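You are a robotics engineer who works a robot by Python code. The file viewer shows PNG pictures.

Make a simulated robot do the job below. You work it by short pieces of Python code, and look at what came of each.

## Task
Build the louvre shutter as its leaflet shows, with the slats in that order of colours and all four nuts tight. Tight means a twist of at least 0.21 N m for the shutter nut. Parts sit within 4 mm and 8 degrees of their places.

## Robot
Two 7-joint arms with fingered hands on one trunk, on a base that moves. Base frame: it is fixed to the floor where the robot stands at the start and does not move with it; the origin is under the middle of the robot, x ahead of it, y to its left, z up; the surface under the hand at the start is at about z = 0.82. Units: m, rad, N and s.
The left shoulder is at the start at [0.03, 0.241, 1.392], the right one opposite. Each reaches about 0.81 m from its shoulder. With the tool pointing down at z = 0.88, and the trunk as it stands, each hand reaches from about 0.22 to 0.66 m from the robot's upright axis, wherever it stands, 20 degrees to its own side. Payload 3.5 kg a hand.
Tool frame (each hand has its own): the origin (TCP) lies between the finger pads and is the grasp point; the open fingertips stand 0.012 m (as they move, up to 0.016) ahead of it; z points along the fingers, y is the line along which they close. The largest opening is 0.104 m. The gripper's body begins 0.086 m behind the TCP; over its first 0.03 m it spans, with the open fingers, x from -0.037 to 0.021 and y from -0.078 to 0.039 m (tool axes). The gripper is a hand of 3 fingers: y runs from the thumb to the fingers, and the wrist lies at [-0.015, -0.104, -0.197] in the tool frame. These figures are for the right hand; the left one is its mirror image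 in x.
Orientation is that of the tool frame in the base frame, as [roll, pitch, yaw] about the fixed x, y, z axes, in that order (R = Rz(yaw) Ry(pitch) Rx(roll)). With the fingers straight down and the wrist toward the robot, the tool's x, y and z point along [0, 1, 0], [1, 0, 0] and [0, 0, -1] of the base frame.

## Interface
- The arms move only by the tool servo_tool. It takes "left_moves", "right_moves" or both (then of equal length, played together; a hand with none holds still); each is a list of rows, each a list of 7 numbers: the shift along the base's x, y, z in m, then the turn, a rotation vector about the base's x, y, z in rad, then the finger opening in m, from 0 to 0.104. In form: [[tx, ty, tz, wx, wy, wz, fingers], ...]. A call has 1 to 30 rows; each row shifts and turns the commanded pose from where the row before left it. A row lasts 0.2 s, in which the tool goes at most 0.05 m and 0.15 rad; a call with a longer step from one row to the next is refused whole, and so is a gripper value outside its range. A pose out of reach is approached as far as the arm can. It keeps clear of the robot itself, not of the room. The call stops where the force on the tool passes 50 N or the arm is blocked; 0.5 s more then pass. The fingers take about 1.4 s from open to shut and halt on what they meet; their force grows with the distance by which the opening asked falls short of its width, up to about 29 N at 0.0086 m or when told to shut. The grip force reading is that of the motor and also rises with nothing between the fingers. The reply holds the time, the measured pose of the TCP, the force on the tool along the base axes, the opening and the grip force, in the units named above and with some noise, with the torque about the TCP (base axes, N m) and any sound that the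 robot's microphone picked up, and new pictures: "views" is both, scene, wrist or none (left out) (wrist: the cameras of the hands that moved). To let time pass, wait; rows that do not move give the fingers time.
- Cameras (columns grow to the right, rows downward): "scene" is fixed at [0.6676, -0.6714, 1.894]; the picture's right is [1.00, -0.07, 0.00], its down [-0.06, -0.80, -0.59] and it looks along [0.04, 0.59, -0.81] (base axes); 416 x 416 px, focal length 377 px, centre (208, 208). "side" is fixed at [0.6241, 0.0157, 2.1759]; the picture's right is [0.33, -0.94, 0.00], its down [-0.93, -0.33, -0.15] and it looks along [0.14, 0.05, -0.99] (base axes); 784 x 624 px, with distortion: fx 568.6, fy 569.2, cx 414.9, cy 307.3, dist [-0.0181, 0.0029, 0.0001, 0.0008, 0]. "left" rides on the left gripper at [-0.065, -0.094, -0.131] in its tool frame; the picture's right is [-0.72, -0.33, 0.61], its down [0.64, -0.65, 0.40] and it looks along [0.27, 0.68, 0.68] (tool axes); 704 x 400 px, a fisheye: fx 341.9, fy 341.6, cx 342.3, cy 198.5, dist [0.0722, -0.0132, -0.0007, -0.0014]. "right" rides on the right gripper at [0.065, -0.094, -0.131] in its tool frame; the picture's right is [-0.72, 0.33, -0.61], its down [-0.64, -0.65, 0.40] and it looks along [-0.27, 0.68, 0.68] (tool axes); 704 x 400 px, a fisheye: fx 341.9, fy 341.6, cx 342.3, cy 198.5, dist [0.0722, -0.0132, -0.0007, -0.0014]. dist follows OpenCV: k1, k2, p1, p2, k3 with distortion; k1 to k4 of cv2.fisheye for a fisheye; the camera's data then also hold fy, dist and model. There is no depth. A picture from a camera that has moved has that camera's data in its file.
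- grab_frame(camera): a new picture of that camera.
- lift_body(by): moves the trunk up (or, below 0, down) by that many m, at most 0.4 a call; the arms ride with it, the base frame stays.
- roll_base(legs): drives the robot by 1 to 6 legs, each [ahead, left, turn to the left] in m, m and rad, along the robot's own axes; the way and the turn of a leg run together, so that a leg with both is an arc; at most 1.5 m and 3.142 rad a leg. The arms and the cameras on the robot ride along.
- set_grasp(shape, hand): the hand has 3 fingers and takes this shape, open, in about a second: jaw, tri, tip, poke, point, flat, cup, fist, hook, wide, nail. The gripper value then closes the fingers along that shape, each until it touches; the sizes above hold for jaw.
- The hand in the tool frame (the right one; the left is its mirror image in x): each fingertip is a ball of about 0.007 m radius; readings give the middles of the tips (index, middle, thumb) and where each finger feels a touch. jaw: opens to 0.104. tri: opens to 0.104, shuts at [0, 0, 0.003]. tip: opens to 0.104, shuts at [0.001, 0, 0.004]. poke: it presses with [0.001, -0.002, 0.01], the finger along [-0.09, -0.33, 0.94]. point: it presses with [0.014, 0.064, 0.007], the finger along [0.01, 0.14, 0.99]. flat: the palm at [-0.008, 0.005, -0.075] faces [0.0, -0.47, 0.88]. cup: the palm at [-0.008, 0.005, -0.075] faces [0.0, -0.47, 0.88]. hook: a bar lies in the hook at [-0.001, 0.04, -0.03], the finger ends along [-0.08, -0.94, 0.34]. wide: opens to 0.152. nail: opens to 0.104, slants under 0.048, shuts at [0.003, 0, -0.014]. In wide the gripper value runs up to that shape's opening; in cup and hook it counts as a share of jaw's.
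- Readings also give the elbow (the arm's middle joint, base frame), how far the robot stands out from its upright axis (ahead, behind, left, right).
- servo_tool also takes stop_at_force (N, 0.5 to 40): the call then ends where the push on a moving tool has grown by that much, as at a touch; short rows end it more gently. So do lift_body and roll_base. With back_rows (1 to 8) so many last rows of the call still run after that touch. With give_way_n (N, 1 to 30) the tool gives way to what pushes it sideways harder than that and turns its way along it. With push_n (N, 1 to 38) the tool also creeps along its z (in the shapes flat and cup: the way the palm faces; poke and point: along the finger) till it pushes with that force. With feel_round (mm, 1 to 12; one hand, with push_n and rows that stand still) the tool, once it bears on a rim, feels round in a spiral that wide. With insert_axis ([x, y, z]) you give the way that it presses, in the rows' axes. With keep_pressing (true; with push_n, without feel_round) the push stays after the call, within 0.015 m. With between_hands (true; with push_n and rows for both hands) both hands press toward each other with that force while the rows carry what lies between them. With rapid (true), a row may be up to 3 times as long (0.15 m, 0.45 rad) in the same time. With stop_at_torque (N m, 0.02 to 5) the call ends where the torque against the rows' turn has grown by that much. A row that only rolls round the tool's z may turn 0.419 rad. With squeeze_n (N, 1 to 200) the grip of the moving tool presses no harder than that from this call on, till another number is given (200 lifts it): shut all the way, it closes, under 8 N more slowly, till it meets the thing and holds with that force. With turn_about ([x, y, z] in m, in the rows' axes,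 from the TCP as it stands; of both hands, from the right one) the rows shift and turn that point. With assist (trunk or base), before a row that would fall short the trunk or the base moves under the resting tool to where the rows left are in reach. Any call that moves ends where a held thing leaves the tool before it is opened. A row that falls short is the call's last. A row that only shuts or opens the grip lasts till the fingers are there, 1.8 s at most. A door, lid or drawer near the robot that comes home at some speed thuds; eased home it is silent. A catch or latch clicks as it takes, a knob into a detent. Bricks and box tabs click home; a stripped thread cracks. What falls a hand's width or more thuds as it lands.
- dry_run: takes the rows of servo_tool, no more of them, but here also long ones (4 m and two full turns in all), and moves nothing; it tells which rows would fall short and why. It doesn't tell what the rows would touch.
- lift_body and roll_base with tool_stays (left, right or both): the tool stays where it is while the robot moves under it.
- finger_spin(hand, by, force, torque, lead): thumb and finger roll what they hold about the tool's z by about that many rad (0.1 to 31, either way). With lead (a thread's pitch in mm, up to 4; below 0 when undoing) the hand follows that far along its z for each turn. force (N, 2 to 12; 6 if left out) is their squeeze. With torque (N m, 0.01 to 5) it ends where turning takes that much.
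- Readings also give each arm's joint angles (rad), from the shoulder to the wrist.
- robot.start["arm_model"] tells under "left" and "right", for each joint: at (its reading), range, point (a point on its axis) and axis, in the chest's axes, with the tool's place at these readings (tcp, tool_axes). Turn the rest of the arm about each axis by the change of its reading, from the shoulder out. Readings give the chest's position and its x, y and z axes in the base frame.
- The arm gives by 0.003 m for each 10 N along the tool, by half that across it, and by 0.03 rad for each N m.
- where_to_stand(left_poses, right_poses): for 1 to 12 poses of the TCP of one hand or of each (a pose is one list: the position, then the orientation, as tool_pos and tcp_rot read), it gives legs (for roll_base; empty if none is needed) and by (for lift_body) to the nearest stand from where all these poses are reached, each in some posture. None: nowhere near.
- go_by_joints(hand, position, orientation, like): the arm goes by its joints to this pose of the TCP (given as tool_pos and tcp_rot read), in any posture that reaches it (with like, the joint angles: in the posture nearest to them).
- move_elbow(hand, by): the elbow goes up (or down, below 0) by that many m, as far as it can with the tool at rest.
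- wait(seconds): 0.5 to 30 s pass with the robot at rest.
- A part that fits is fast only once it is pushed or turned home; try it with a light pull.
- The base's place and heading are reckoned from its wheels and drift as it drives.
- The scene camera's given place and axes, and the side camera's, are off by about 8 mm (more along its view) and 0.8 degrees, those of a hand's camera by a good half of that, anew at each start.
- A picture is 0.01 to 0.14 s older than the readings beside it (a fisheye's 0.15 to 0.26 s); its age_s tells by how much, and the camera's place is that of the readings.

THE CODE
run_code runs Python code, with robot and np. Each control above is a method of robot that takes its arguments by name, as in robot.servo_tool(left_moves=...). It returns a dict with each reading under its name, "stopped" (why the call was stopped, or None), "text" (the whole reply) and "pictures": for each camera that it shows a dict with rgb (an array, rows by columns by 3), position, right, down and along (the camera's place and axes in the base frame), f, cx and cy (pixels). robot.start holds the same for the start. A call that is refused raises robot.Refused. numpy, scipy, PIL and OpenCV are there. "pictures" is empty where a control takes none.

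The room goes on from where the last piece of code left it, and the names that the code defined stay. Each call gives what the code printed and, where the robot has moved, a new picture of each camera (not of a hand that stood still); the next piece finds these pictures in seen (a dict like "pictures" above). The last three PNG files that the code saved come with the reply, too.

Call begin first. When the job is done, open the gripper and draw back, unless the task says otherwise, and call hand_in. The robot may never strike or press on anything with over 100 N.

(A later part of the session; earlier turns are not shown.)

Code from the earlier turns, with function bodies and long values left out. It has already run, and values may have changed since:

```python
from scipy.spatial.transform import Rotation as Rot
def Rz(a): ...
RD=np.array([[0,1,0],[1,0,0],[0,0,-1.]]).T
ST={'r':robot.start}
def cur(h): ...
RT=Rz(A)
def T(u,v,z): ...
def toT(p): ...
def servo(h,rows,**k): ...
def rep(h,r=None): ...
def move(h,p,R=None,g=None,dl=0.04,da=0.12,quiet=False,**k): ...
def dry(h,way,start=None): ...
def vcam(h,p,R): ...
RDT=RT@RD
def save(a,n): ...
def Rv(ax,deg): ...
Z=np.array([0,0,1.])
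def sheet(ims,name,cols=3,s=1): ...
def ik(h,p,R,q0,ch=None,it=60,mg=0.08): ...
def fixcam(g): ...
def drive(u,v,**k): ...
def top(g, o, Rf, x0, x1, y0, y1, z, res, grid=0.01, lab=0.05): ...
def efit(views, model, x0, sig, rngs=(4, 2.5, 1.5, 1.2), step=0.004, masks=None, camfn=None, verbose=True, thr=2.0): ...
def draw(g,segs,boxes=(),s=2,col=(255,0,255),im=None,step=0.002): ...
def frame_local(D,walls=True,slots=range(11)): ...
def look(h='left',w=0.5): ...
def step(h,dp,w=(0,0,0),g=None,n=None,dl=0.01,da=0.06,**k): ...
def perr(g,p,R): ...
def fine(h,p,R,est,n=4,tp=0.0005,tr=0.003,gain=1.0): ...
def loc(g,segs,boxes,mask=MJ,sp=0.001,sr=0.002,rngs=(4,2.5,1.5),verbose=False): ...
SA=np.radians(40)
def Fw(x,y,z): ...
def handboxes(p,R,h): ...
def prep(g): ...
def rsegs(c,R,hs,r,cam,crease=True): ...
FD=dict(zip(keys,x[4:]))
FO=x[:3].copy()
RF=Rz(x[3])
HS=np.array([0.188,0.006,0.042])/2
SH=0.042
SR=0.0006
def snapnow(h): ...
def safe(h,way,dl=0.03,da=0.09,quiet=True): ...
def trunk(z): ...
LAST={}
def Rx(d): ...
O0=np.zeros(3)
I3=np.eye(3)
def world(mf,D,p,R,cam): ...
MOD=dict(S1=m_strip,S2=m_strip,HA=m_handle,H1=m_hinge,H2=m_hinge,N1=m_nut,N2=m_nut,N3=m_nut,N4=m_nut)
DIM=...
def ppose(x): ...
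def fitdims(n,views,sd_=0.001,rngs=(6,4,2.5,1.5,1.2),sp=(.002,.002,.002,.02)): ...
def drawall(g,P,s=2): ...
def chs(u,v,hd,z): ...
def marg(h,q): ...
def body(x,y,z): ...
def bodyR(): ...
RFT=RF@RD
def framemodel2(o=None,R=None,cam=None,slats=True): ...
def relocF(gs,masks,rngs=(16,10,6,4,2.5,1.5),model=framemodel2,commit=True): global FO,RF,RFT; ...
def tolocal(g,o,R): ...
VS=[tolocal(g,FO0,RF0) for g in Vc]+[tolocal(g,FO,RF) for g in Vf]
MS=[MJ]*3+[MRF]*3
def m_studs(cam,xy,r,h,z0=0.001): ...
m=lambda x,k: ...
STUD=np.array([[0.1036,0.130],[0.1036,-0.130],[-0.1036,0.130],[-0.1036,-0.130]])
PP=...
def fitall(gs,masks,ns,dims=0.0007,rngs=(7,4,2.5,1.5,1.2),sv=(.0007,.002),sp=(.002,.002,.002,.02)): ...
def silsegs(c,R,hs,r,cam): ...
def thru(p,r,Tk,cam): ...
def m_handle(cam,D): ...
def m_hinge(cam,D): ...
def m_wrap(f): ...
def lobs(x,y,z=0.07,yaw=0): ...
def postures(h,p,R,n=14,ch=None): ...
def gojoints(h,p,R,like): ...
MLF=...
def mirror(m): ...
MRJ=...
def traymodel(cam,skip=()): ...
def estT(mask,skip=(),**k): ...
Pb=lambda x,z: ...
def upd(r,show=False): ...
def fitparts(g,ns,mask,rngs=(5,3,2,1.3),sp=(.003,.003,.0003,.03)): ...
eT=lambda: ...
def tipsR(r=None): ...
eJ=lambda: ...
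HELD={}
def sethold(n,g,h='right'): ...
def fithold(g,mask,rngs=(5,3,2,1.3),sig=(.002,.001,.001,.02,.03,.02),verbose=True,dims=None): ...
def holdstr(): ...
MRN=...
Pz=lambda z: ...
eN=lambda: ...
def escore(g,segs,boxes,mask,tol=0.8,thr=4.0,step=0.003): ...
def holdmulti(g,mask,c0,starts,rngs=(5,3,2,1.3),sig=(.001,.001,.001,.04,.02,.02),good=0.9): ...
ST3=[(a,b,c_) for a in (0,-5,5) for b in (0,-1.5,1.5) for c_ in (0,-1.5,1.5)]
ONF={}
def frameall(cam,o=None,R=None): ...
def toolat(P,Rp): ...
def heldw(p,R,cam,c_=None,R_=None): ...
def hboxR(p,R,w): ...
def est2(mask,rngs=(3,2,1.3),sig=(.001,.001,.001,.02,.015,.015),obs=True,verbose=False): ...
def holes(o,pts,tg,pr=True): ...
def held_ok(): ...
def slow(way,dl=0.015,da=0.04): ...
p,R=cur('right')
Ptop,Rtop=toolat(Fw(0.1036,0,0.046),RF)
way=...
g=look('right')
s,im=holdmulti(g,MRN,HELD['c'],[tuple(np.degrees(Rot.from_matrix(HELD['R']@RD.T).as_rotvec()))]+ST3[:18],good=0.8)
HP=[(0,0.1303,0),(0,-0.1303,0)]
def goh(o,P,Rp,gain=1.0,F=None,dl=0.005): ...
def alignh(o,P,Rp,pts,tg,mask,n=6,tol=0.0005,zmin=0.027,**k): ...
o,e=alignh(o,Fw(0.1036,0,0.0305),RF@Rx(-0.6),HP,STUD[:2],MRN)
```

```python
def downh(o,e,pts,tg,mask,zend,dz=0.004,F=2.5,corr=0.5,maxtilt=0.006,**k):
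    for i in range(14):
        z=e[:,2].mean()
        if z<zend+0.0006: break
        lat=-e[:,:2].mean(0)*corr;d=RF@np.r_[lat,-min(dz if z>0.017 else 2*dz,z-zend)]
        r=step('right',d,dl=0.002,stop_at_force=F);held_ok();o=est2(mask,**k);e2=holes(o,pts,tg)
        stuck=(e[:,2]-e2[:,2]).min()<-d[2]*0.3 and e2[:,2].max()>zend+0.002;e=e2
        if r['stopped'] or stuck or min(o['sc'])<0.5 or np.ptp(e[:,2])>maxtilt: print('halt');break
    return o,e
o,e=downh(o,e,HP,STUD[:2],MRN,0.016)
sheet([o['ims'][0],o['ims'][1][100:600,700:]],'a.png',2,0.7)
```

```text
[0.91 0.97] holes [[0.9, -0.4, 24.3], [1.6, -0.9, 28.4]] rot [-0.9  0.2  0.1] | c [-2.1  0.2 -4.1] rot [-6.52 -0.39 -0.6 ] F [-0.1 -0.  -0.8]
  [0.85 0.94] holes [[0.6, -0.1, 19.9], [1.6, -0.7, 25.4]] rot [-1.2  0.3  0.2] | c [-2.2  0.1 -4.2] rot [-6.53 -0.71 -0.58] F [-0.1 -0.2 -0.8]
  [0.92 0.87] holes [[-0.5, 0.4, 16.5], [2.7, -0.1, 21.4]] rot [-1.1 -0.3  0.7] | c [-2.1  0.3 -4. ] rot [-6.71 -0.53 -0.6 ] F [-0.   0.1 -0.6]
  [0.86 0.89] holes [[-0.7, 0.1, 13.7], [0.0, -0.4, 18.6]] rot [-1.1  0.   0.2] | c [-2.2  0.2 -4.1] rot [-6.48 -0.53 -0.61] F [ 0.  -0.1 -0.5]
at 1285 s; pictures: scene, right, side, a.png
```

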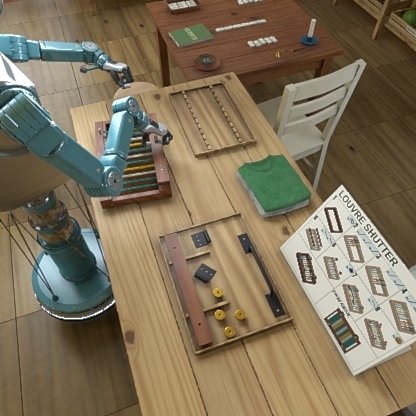

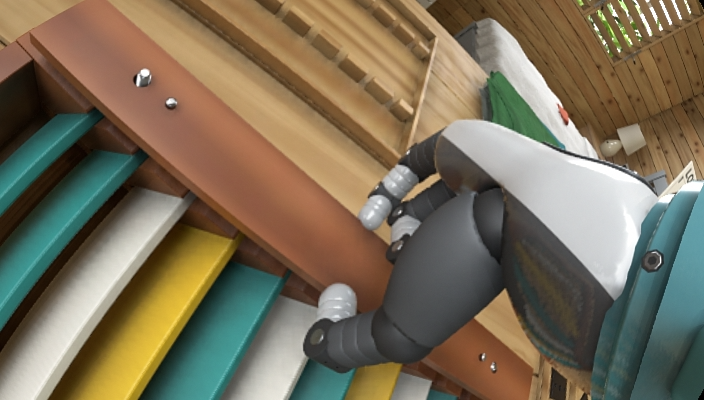

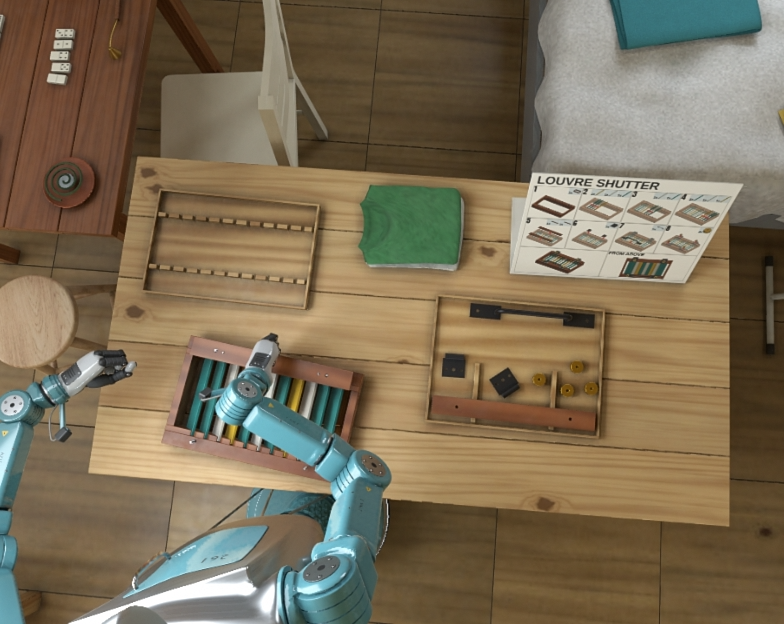

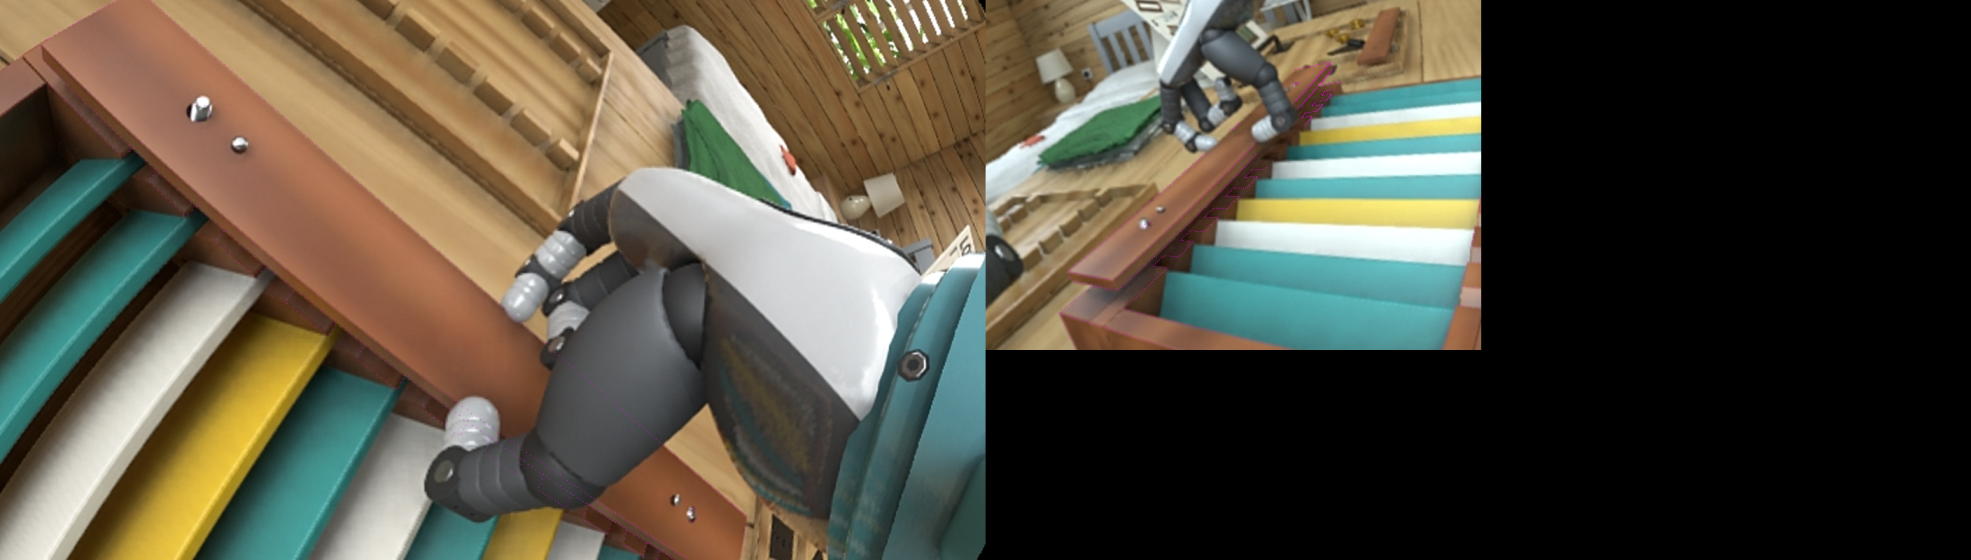

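```python
r=step('right',-Z*0.008,RF[:,0]*np.radians(1.0),dl=0.002,stop_at_force=3);o=est2(MRN);e=holes(o,HP,STUD[:2])
r=step('right',-Z*(e[:,2].mean()+0.0005),dl=0.0015,stop_at_force=2.5);o=est2(MRN);e=holes(o,HP,STUD[:2])
servo('right',[[0,0,0,0,0,0,w_] for w_ in (0.042,0.047,0.052)]);upd(robot.wait(seconds=0.5));print(tipsR())
step('right',[0,0,0.02],dl=0.005);step('right',[0,0,0.04],dl=0.02)
ONF['S1']=(0.1036,0,0,0)
g=look('right');g=loc(g,*frameall(g['position']),mask=MRN);gl=fixcam(snapnow('left'));gl=loc(gl,*frameall(gl['position']),mask=MLF)
sheet([draw(g,*frameall(g['position'])),draw(gl,*frameall(gl['position']))],'a.png',1,0.8)
```

```text
[0.88 0.92] holes [[-0.6, -0.4, 8.3], [-0.0, -1.0, 7.7]] rot [ 0.1 -0.4  0.1] | c [-2.   0.4 -3.9] rot [-6.85 -0.61 -0.54] F [ 0.5 -0.6 -0.5]
STOPPED: stopped in row 2 (right hand): the force on the tool changed by as much as was asked; the commanded pose now lies on the row's line, as far along as the tool got
  [0.92 0.92] holes [[-0.6, -0.2, 8.2], [0.3, -0.8, 5.9]] rot [ 0.5 -0.8  0.2] | c [-2.2  0.4 -4.1] rot [-7.14 -0.21 -0.63] F [ 0.1  0.  -0.7]
ff 0.1 w 51.6 tips [[0.3, 32.6, -11.0], [-8.8, -4.2, -47.1], [-0.1, -33.2, -11.9]] touch None F [ 0.3 -0.2  0.3]
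at 1293 s; pictures: scene, right, side, a.png
```

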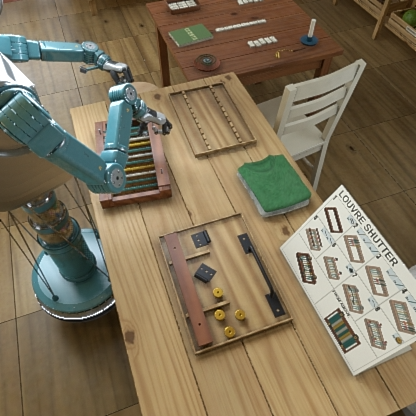

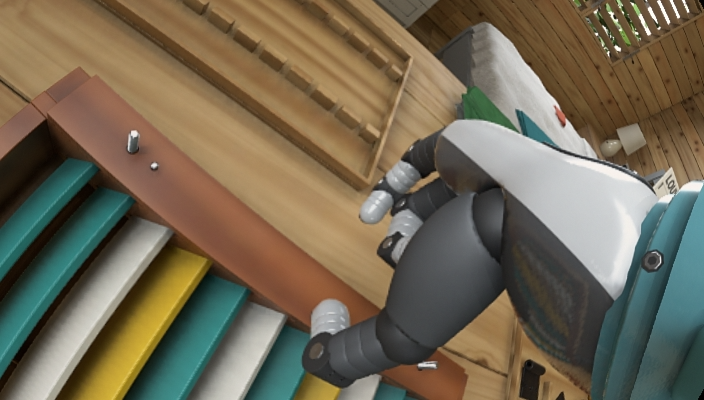

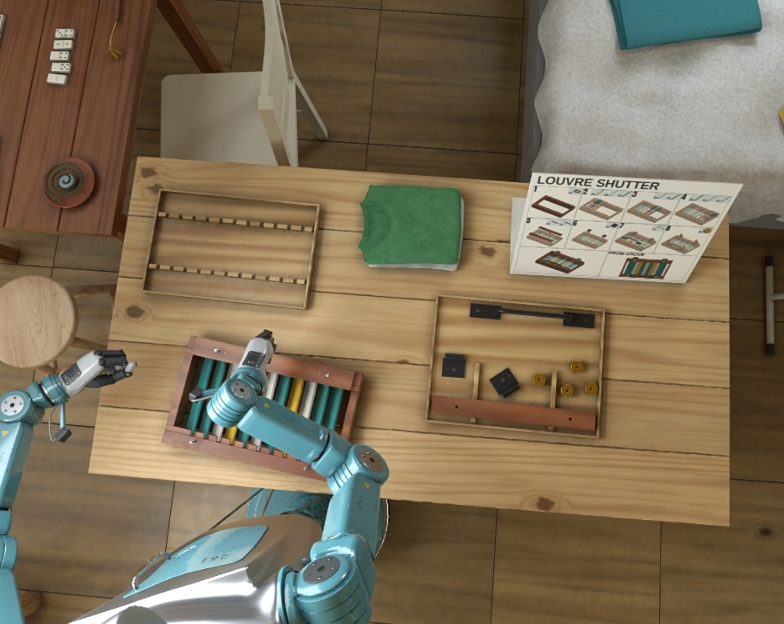

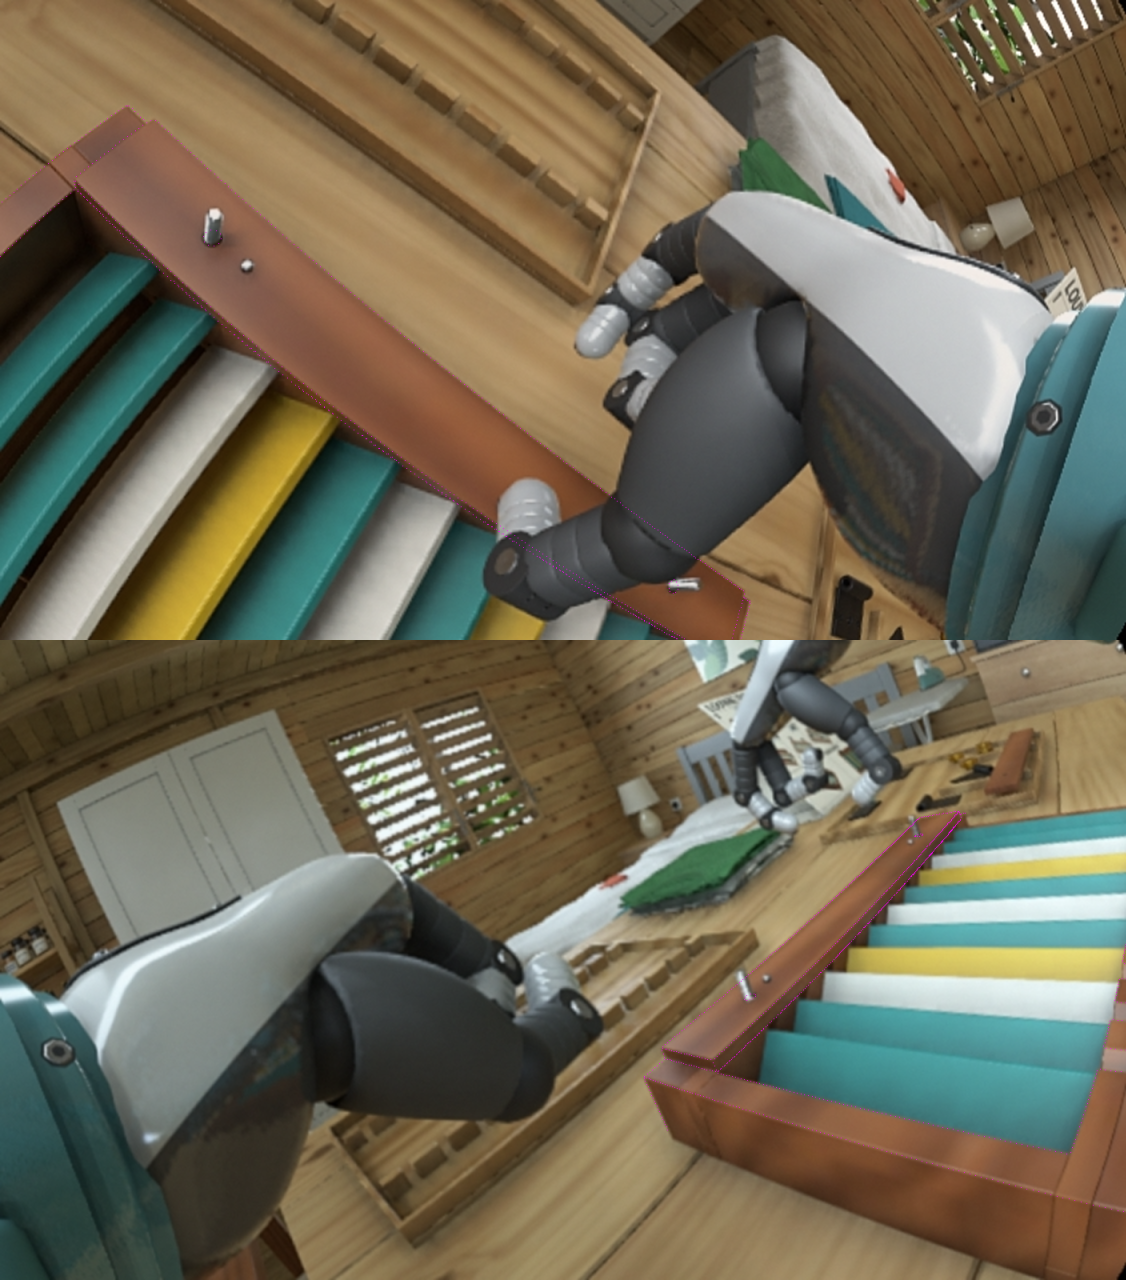

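```python
q=np.array(ST['r']['right_joint angles'])
TG2=[('S2p',T(0.574,-0.364,0.847),RDT),('S2p+',T(0.574,-0.364,0.92),RDT),('mid',T(0.50,-0.08,0.92),RDT),('S2',Fw(-0.1036,0,0.007),RFT),('S2+',Fw(-0.1036,0,0.07),RFT),('HA',Fw(-0.1036,0,0.045),RFT),('HA+',Fw(-0.1036,0,0.10),RFT)]
for u,v,hd,z in ((0.176,0.169,22,1.31),(0.176,0.169,22,1.39),(0.08,0.169,22,1.31),(0.05,0.169,22,1.31),(0.05,0.2,22,1.31),(0.02,0.2,22,1.31),(0.05,0.169,22,1.37)):
    ch=chs(u,v,hd,z);out=[]
    for n,p,R in TG2:
        b=ik('right',p,R,q,ch);out.append('%s:%s'%(n,('%.2f/e%.1f/z%.2f'%(marg('right',b[0]),b[0][3],b[2][3][2])) if b[1]<0.001 else 'X%.3f'%b[1]))
    P,RR=lobs(-0.08,0.28,0.075);b=ik('left',P,RR,ST['r']['left_joint angles'],ch)
    print(u,v,hd,z,' '.join(out),'obs %.3f e%.1f'%(b[1],b[0][3]))
print(dry('right',[(Fw(-0.1036,0,0.07),RFT),(Fw(-0.1036,0,0.007),RFT)])[:300])
```

```text
0.176 0.169 22 1.31 S2p:0.08/e1.5/z1.20 S2p+:0.09/e1.7/z1.19 mid:X0.030 S2:0.13/e2.0/z1.01 S2+:0.08/e2.2/z1.01 HA:0.08/e2.1/z1.01 HA+:0.08/e2.2/z1.02 obs 0.000 e1.4
0.176 0.169 22 1.39 S2p:0.35/e1.2/z1.28 S2p+:0.09/e1.5/z1.28 mid:0.24/e2.3/z1.25 S2:0.40/e1.7/z1.09 S2+:0.19/e2.0/z1.09 HA:0.27/e1.9/z1.09 HA+:0.09/e2.0/z1.09 obs 0.000 e1.1
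0.08 0.169 22 1.31 S2p:0.58/e1.2/z1.27 S2p+:0.10/e1.4/z1.23 mid:0.18/e2.3/z1.17 S2:0.25/e1.9/z1.01 S2+:0.08/e2.1/z1.02 HA:0.12/e2.0/z1.02 HA+:0.08/e2.1/z1.01 obs 0.000 e1.0
0.05 0.169 22 1.31 S2p:1.07/e1.1/z1.26 S2p+:0.23/e1.3/z1.23 mid:0.27/e2.2/z1.15 S2:0.29/e1.8/z1.02 S2+:0.09/e2.0/z1.03 HA:0.17/e1.9/z1.02 HA+:0.08/e2.1/z1.02 obs 0.000 e0.8
0.05 0.2 22 1.31 S2p:0.89/e0.9/z1.24 S2p+:0.30/e1.2/z1.23 mid:0.29/e2.2/z1.17 S2:0.30/e1.9/z1.02 S2+:0.09/e2.1/z1.02 HA:0.18/e2.0/z1.02 HA+:0.08/e2.2/z1.01 obs 0.000 e0.9
0.02 0.2 22 1.31 S2p:0.70/e0.7/z1.18 S2p+:0.60/e1.0/z1.23 mid:0.39/e2.1/z1.16 S2:0.34/e1.9/z1.02 S2+:0.14/e2.0/z1.03 HA:0.22/e2.0/z1.03 HA+:0.08/e2.1/z1.02 obs 0.000 e0.6
0.05 0.169 22 1.37 S2p:0.76/e0.8/z1.26 S2p+:X0.014 mid:0.44/e2.1/z1.20 S2:0.48/e1.7/z1.08 S2+:0.28/e1.9/z1.08 HA:0.36/e1.8/z1.08 HA+:0.18/e1.9/z1.08 obs 0.008 e0.2
right hand would fall short: row 4, 5, 6, 7, 8 (row 4: the arm would meet the robot's body; short by 0.05 m and 0.035 rad; the last pose is in reach with the trunk moved by 0.05 m; with assist the robot looks for a place from which the rows are in reach)
right fingertips at the last pose, as now ben
at 1293 s; pictures: scene, side
```

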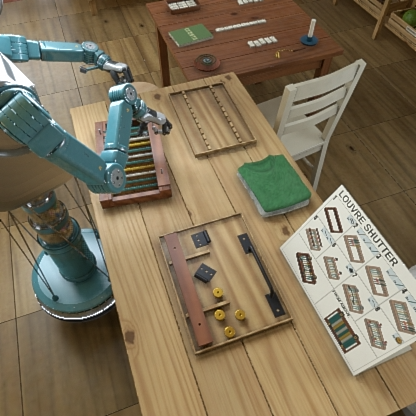

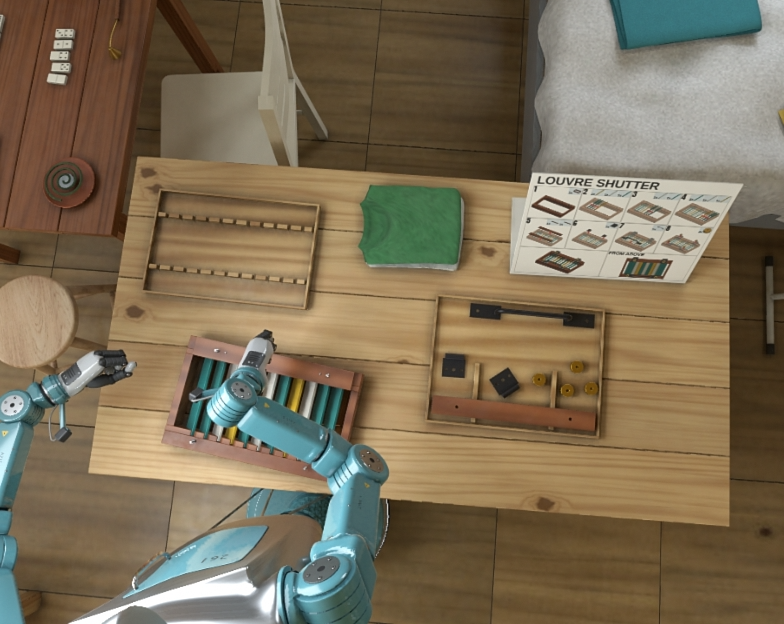

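```python
dS=np.array([0,np.sin(SA),-np.cos(SA)]);RkS=np.c_[[1,0,0],np.cross(dS,[1,0,0]),dS]
SLO=np.zeros((11,2))
def slatedges(cam,SO):
    S=[];B=[]
    for k in range(11):
        p=np.array([0,0.138-FD['pitch']*k,0])+dS*(0.0473+SO[k][0]-SH/2)+RkS[:,1]*SO[k][1]
        e=rsegs(p,RkS,np.array([0.078,HS[1],HS[2]]),SR,cam);S+=[e[0],e[2]];B.append((p,RkS,HS-[0,0.0002,0.0002]))
    return S,B
FB_=[(c_,I3,h_) for c_,h_ in frame_local(FD,False)[1]]
m=lambda x,k:(lambda r:(np.array(r[0]),r[1]+FB_))(slatedges(VS[k]['position'],x[2:].reshape(11,2)+x[:2]))
x,sd=efit(VS,m,np.zeros(24),[.001,.001]+[.0002]*22,rngs=(2,1.5,1.2),step=0.006,masks=MS);print((x*1000).round(2));SLO=x[2:].reshape(11,2)+x[:2]
def framemodel2(o=None,R=None,cam=None):
    o=FO if o is None else o;R=RF if R is None else R
    S=list(frame_local(FD,False)[0]);B=list(FB_)
    for s in(-1,1): S+=[((s*FD['hw'],-FD['hl'],0),(s*FD['hw'],-FD['hl'],-0.04)),((s*FD['hw'],FD['hl'],0),(s*FD['hw'],FD['hl'],-0.04))]
    if cam is not None:
        a,b=slatedges((cam-o)@R,SLO);S+=a;B+=b
    return np.array(S,float)@R.T+o,[(o+R@c_,R@R_,h_) for c_,R_,h_ in B]
def frameall(cam,o=None,R=None):
    S,B=framemodel2(o,R,cam);o=FO if o is None else o;R=RF if R is None else R;S=[S]
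    for n,q in ONF.items():
        a,b=world(MOD[n],DIM[n],o+R@np.array(q[:3]),R@Rz(q[3]),cam);S.append(a);B=B+b
    return np.concatenate(S),B
def fitonf(n,gs,masks,sig=(.001,.001,.002,.005),rngs=(3,2,1.3),extra=None):
    q0=np.array(ONF.pop(n),float);FM=[frameall(g['position']) for g in gs];extra=extra or [[] for g in gs]
    def cf(x,k): d=x[6+6*k:12+6*k];return dict(vcam(gs[k]['hand'],gs[k]['p']+d[:3],Rot.from_rotvec(d[3:]).as_matrix()@gs[k]['R']),rgb=gs[k]['rgb'],f32b=prep(gs[k]))
    def m(x,k):
        a,b=world(MOD[n],DIM[n],Fw(*x[:3]),RF@Rot.from_rotvec([x[4],x[5],0]).as_matrix()@Rz(x[3]),gs[k]['position']);return np.r_[a,FM[k][0]],b+FM[k][1]+extra[k]
    x,sd=efit(gs,m,np.r_[q0,np.zeros(2+6*len(gs))],list(sig)+[sig[3]]*2+([.001]*3+[.003]*3)*len(gs),rngs=rngs,step=0.003,masks=masks,camfn=cf)
    ONF[n]=tuple(x[:4]);print('  on frame',n,(x[:3]*1000).round(2),'yaw,roll,pitch',np.degrees(x[3:6]).round(2),(x[6:]*1000).round(1));return [draw(cf(x,k),*m(x,k)) for k in range(len(gs))]
ims=fitonf('S1',[g,gl],[MRN,MLF])
p,R=cur('right');safe('right',[(p+[0,0,0.05],RFT)]);p,R=cur('left');safe('left',[(p+[0,0,0.04],R)])
drive(0.06,0.17);trunk(1.34);rep('right');rep('left')
```

```text
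efit n 1743 med px 0.30 inl 0.79
[ 0.88  1.28  0.24  0.    0.29  0.08 -0.02  0.13  0.04 -0.03  0.28  0.23 -0.33 -0.08 -0.13 -0.05 -0.31  0.07  0.18  0.23 -0.06 -0.27 -0.14 -0.26]
efit n 1893 med px 0.21 inl 0.85
  on frame S1 [103.94  -1.01   0.17] yaw,roll,pitch [-0.16 -0.2  -0.62] [ 0.4 -1.4  0.7  2.9  3.3 -0.4 -0.3 -0.5 -0.8 -1.1 -4.2  2.1]
base [ 0.0591  0.1668 21.2109]
chest [0.0291, 0.1867, 1.3397]
right T [0.5283 0.195  1.012 ] rpy [ 3.14  -0.001  1.682] F [-0.4 -0.8 -0.3] w 0.0516 ff 0.0 q [0.295, -0.068, -0.422, 2.002, -0.489, -1.819, 0.728]
left T [0.508  0.4769 1.0116] rpy [2.521 0.316 1.052] F [-1.1 -0.   0.3] w 0.0 ff 0.1 q [0.909, 0.674, -1.133, 1.143, -0.637, 0.812, 1.822]
at 1297 s; pictures: scene, right, left, side
```

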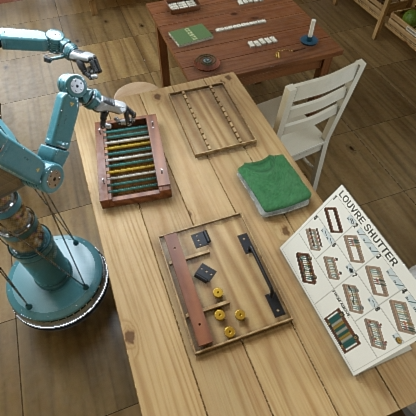

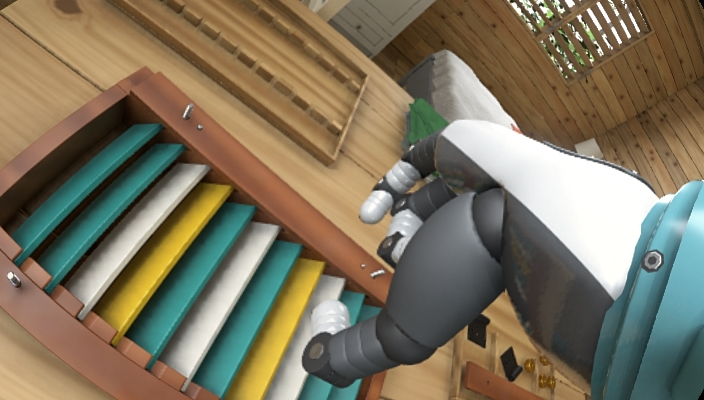

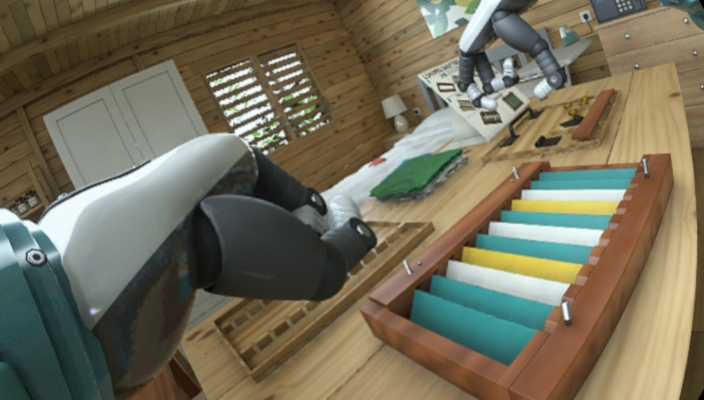

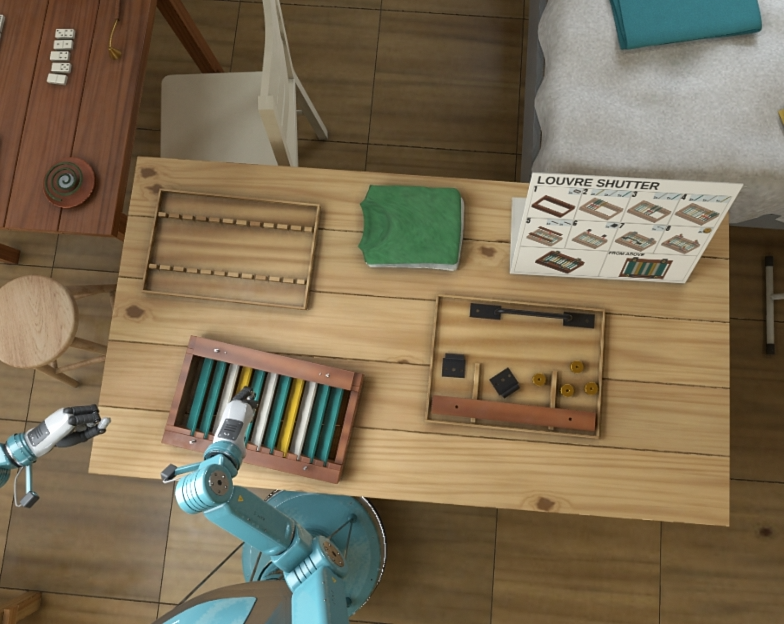

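```python
ONF['S1']=(0.1038,-0.0006,0.0,0.0)
safe('left',[lobs(-0.10,0.28,0.075)])
upd(robot.set_grasp(shape='jaw',hand='right'));servo('right',[[0,0,0,0,0,0,0.053]])
safe('right',[(Fw(-0.08,0.0,0.08),RFT)]);rep('right');print(ST['r']['right_elbow'])
g=look('right');gl=fixcam(snapnow('left'))
fm=lambda o_,R_,cam:frameall(cam,o_,R_)
ims=relocF([g,gl],[MRJ,MLF],model=fm);sheet(ims,'a.png',1,0.7)
print(dry('right',[(Fw(-0.1036,0,0.06),RFT),(Fw(-0.1036,0,0.005),RFT)])[:200])
print(dry('right',[(Fw(-0.1036,0,0.06),RFT),(T(0.50,-0.08,0.92),RDT),(T(0.574,-0.364,0.90),RDT),(T(0.574,-0.364,0.845),RDT)])[:200])
```

```text
move right err 0.0045 0.005 right T [0.4658 0.2204 0.9429] rpy [-3.14   0.     1.691] F [-1.1  1.1 -0.1] w 0.0527 ff 0.1 q [0.15, -0.005, -0.649, 1.948, -0.536, -1.73, 1.002]
right T [0.4658 0.2204 0.9429] rpy [-3.14   0.     1.691] F [-1.1  1.1 -0.1] w 0.0527 ff 0.1 q [0.15, -0.005, -0.649, 1.948, -0.536, -1.73, 1.002]
[0.2217, 0.055, 1.0426]
efit n 2015 med px 0.22 inl 0.86
[ 0.12 -0.38 -0.74] -0.004 [[-0.3 -0.3  0.1  2.9  5.8  0.4]
 [ 0.3  0.3  0.3  0.4  1.7  0.3]]
every row is in reach
right fingertips at the last pose, as now bent (base frame): [[0.4, 0.339, 0.87], [0.402, 0.322, 0.87], [0.334, 0.326, 0.871]]
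every row is in reach
right fingertips at the last pose, as now bent (base frame): [[0.679, -0.189, 0.844], [0.683, -0.206, 0.844], [0.616, -0.212, 0.845]]
at 1302 s; pictures: scene, right, left, side, a.png
```

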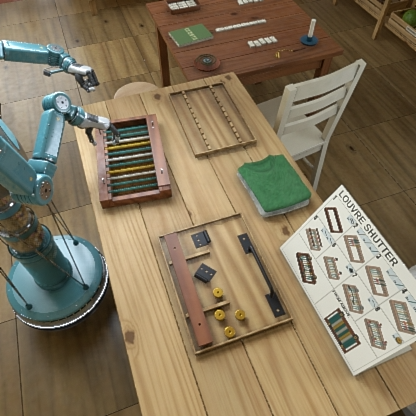

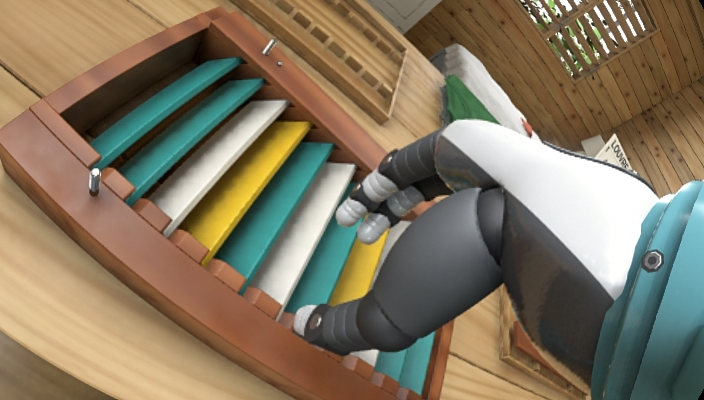

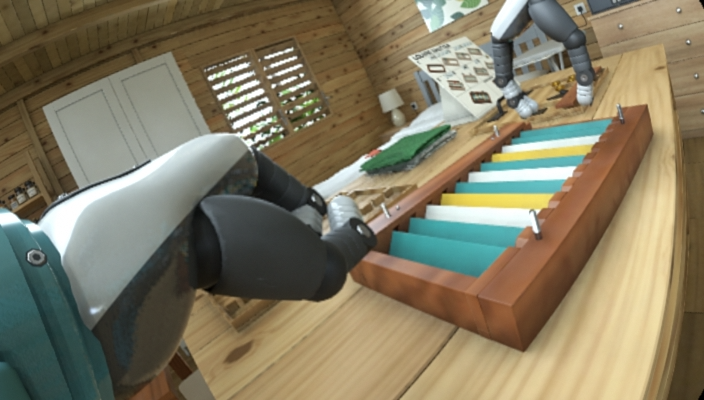

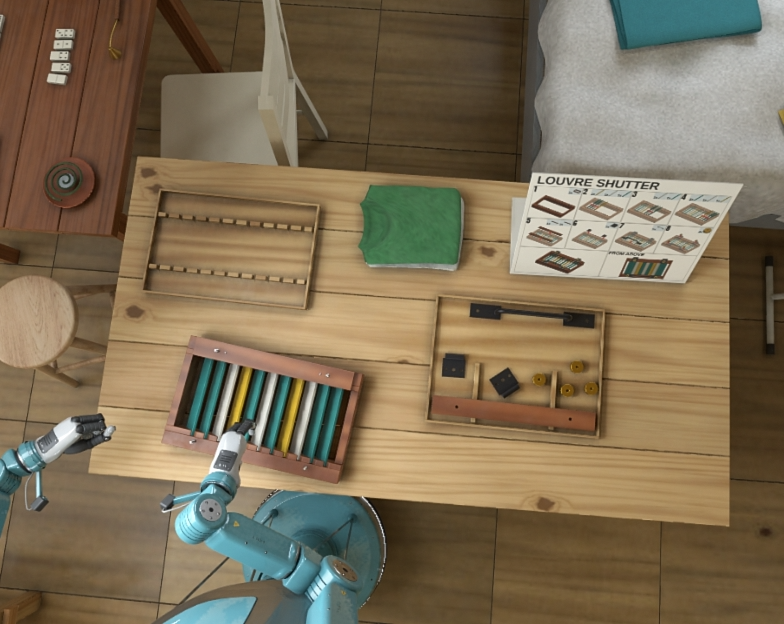

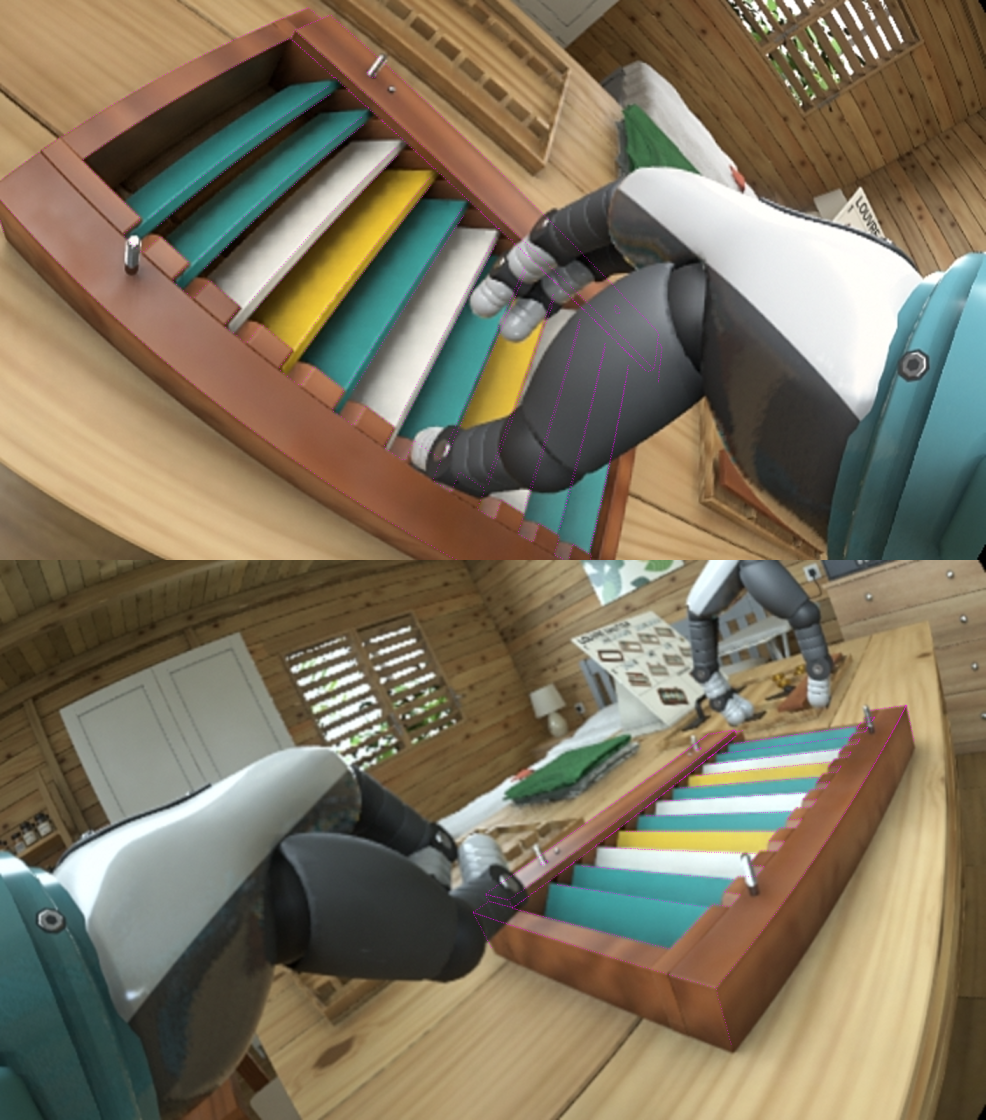

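```python
safe('right',[(T(0.50,-0.08,0.96),RDT),(T(0.56,-0.36,0.93),RDT)])
ga=look('right');fitparts(ga,list(PP),MRJ,rngs=(8,5,3,2,1.3),sp=(.003,.003,.0005,.02));ga=loc(ga,*traymodel(ga['position']),mask=MRJ)
safe('right',[(T(0.64,-0.40,0.90),RDT)]);gb=estT(MRJ)
sheet([top(g_,O0,RT,0.51,0.70,-0.48,-0.20,z_,0.0004) for z_ in (0.838,0.846) for g_ in (ga,gb)],'a.png',2)
```

```text
move right err 0.0053 0.004 right T [ 0.4989 -0.0832  0.964 ] rpy [ 3.14  -0.003  1.83 ] F [ 0.3 -0.2 -0.5] w 0.0527 ff 0.2 q [-0.494, 0.691, 0.234, 2.337, 0.307, -1.264, 0.726]
move right err 0.0067 0.003 right T [ 0.5613 -0.3539  0.9326] rpy [-3.14   0.003  1.832] F [ 0.4 -0.4 -0.2] w 0.0527 ff 0.1 q [-0.74, 0.993, 0.627, 1.442, 1.274, -0.654, -0.133]
efit n 692 med px 0.13 inl 0.94
   S2 [ 572.4 -361.2  840. ] -2.04 moved [-1.6  2.9  0.3]
   HA [ 801.6 -397.9  827.6] -1.47 moved [-1.  -0.2 -0.4]
   H1 [ 661.9 -221.   827.4] -0.09 moved [-1.1  0.3 -0.1]
   H2 [ 646. -337.  828.] -143.62 moved [-1.6  0.2  0.1]
   N1 [ 652.2 -419.5  832.4] 0.0 moved [-1.7 -0.9 -0. ]
   N2 [ 633.3 -484.   832.4] 0.0 moved [0. 0. 0.]
   N3 [ 689.  -504.1  832.4] -0.0 moved [0. 0. 0.]
   N4 [ 639.5 -540.6  832.1] 0.0 moved [-2.2 -1.5 -0. ]
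move right err 0.0043 0.006 right T [ 0.641  -0.4027  0.8968] rpy [ 3.141 -0.005  1.836] F [ 1.5 -0.7 -0.8] w 0.0527 ff 0.0 q [0.162, 1.026, 0.126, 0.607, 1.506, -0.745, -0.768]
at 1309 s; pictures: scene, right, side, a.png
```

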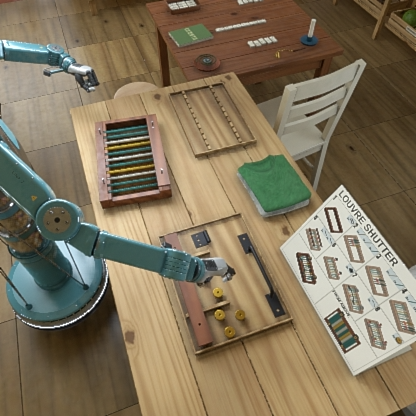

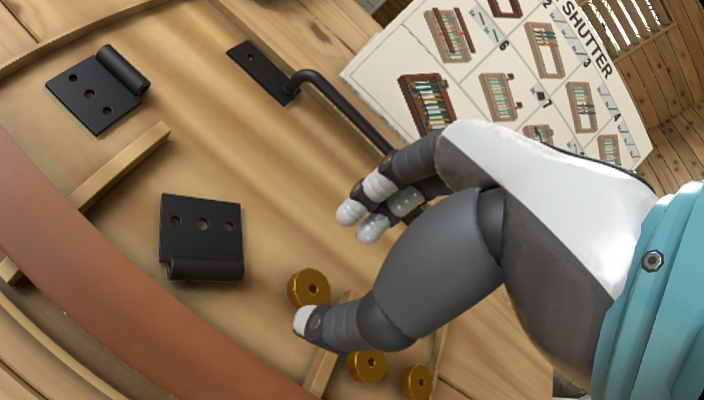

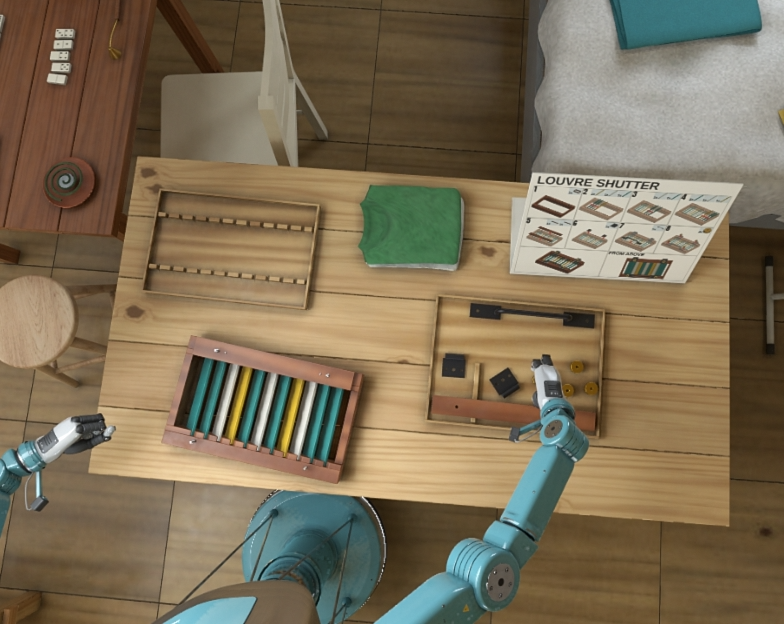

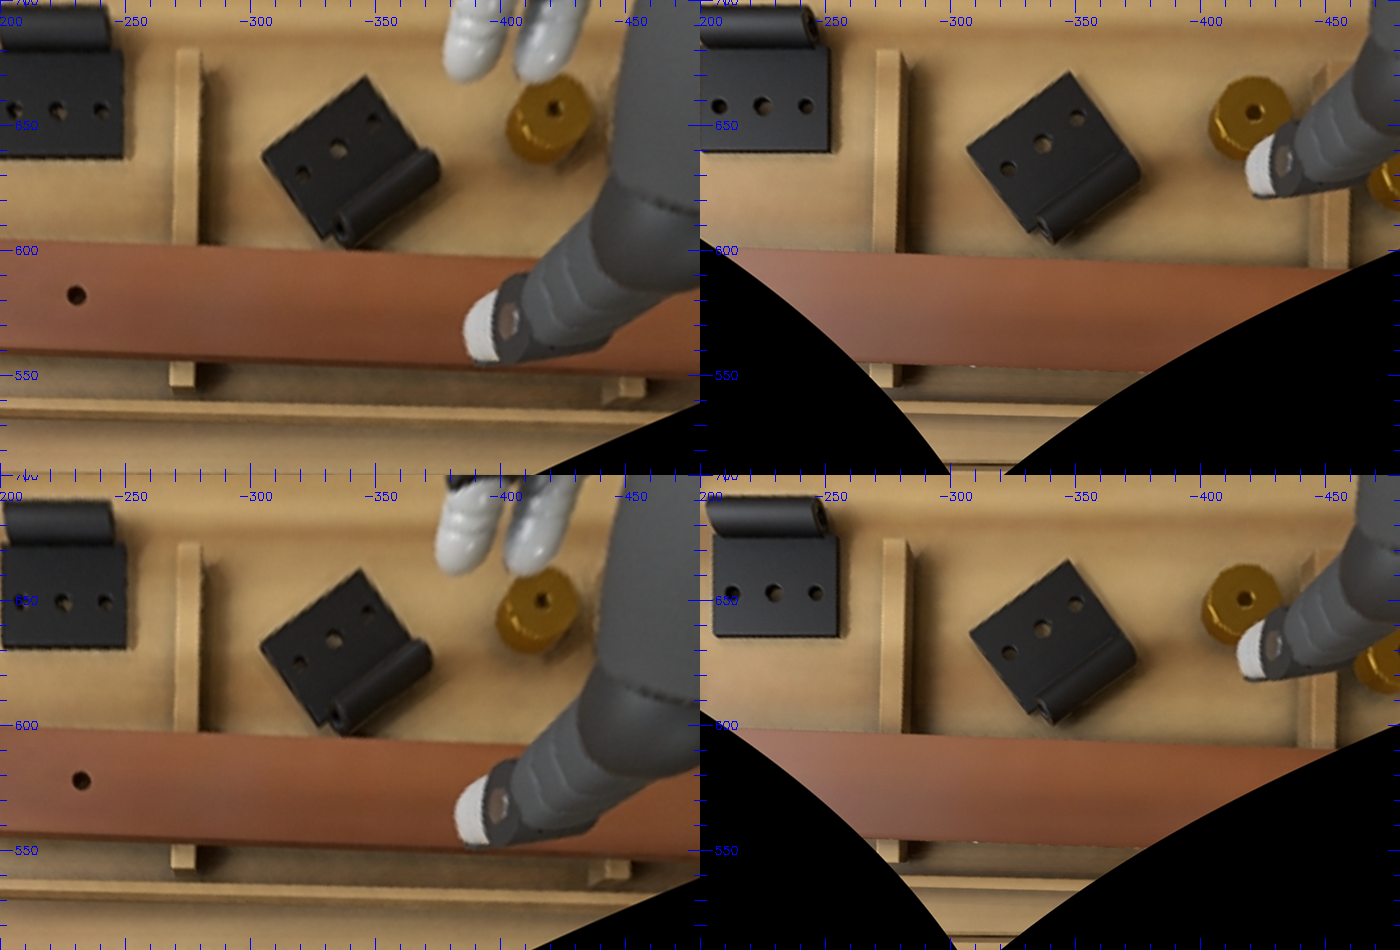

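```python
p1,R1=ppose(PP['S2']);Rt=R1@RD;Pz=lambda z,x=0.0025:np.r_[(p1+R1[:,0]*x)[:2],z]
servo('right',[[0,0,0,0,0,0,0.050]])
safe('right',[(Pz(0.89),Rt)]);g=look('right');fitparts(g,['S2'],MRJ,sp=(.002,.002,.0003,.01));p1,R1=ppose(PP['S2']);Rt=R1@RD
g=fine('right',Pz(0.868),Rt,eJ,n=3,tp=0.0007,tr=0.004)
dp,w=perr(g,Pz(0.856),Rt);step('right',dp,w,dl=0.004,stop_at_force=2.5)
g=eJ();dp,w=perr(g,Pz(0.848),Rt);print(toT(dp));r=step('right',dp,w,dl=0.0015,stop_at_force=2.5)
g=eJ();print(toT(g['p']),tipsR());save(draw(g,*traymodel(g['position'])),'a.png')
```

```text
efit n 666 med px 0.15 inl 0.93
   S2 [ 572.4 -362.2  839.8] -2.04 moved [ 0.  -1.  -0.2]
  fine 0 [ -0.25  -2.05 -24.66] [5.  0.1 2.3] dx [-0.1 -0.5  1.  -1.8  0.8 -0.9]
  fine 1 [ 0.93 -0.39  0.5 ] [ 4.5 -0.8  2.5] dx [-0.3 -0.2  0.3 -2.3  1.4 -0.6]
  fine 2 [ 0.86 -0.6   0.35] [-3.8  2.1 -6.6] dx [-0.9 -0.   0.2 -2.   2.6 -1.9]
  fine 3 [0.25 0.64 1.45] [-4.1  2.4  2.4] dx [-0.4 -0.   1.9 -1.7  0.9 -1.8]
[-0.0002  0.0014 -0.0081]
[ 0.5754 -0.3621  0.8489] ff 0.0 w 49.7 tips [[6.2, 32.4, 3.6], [-11.1, 32.0, 3.8], [-0.7, -33.7, 3.0]] touch None F [-0.1 -0.2 -0.1]
at 1319 s; pictures: scene, right, side, a.png
```

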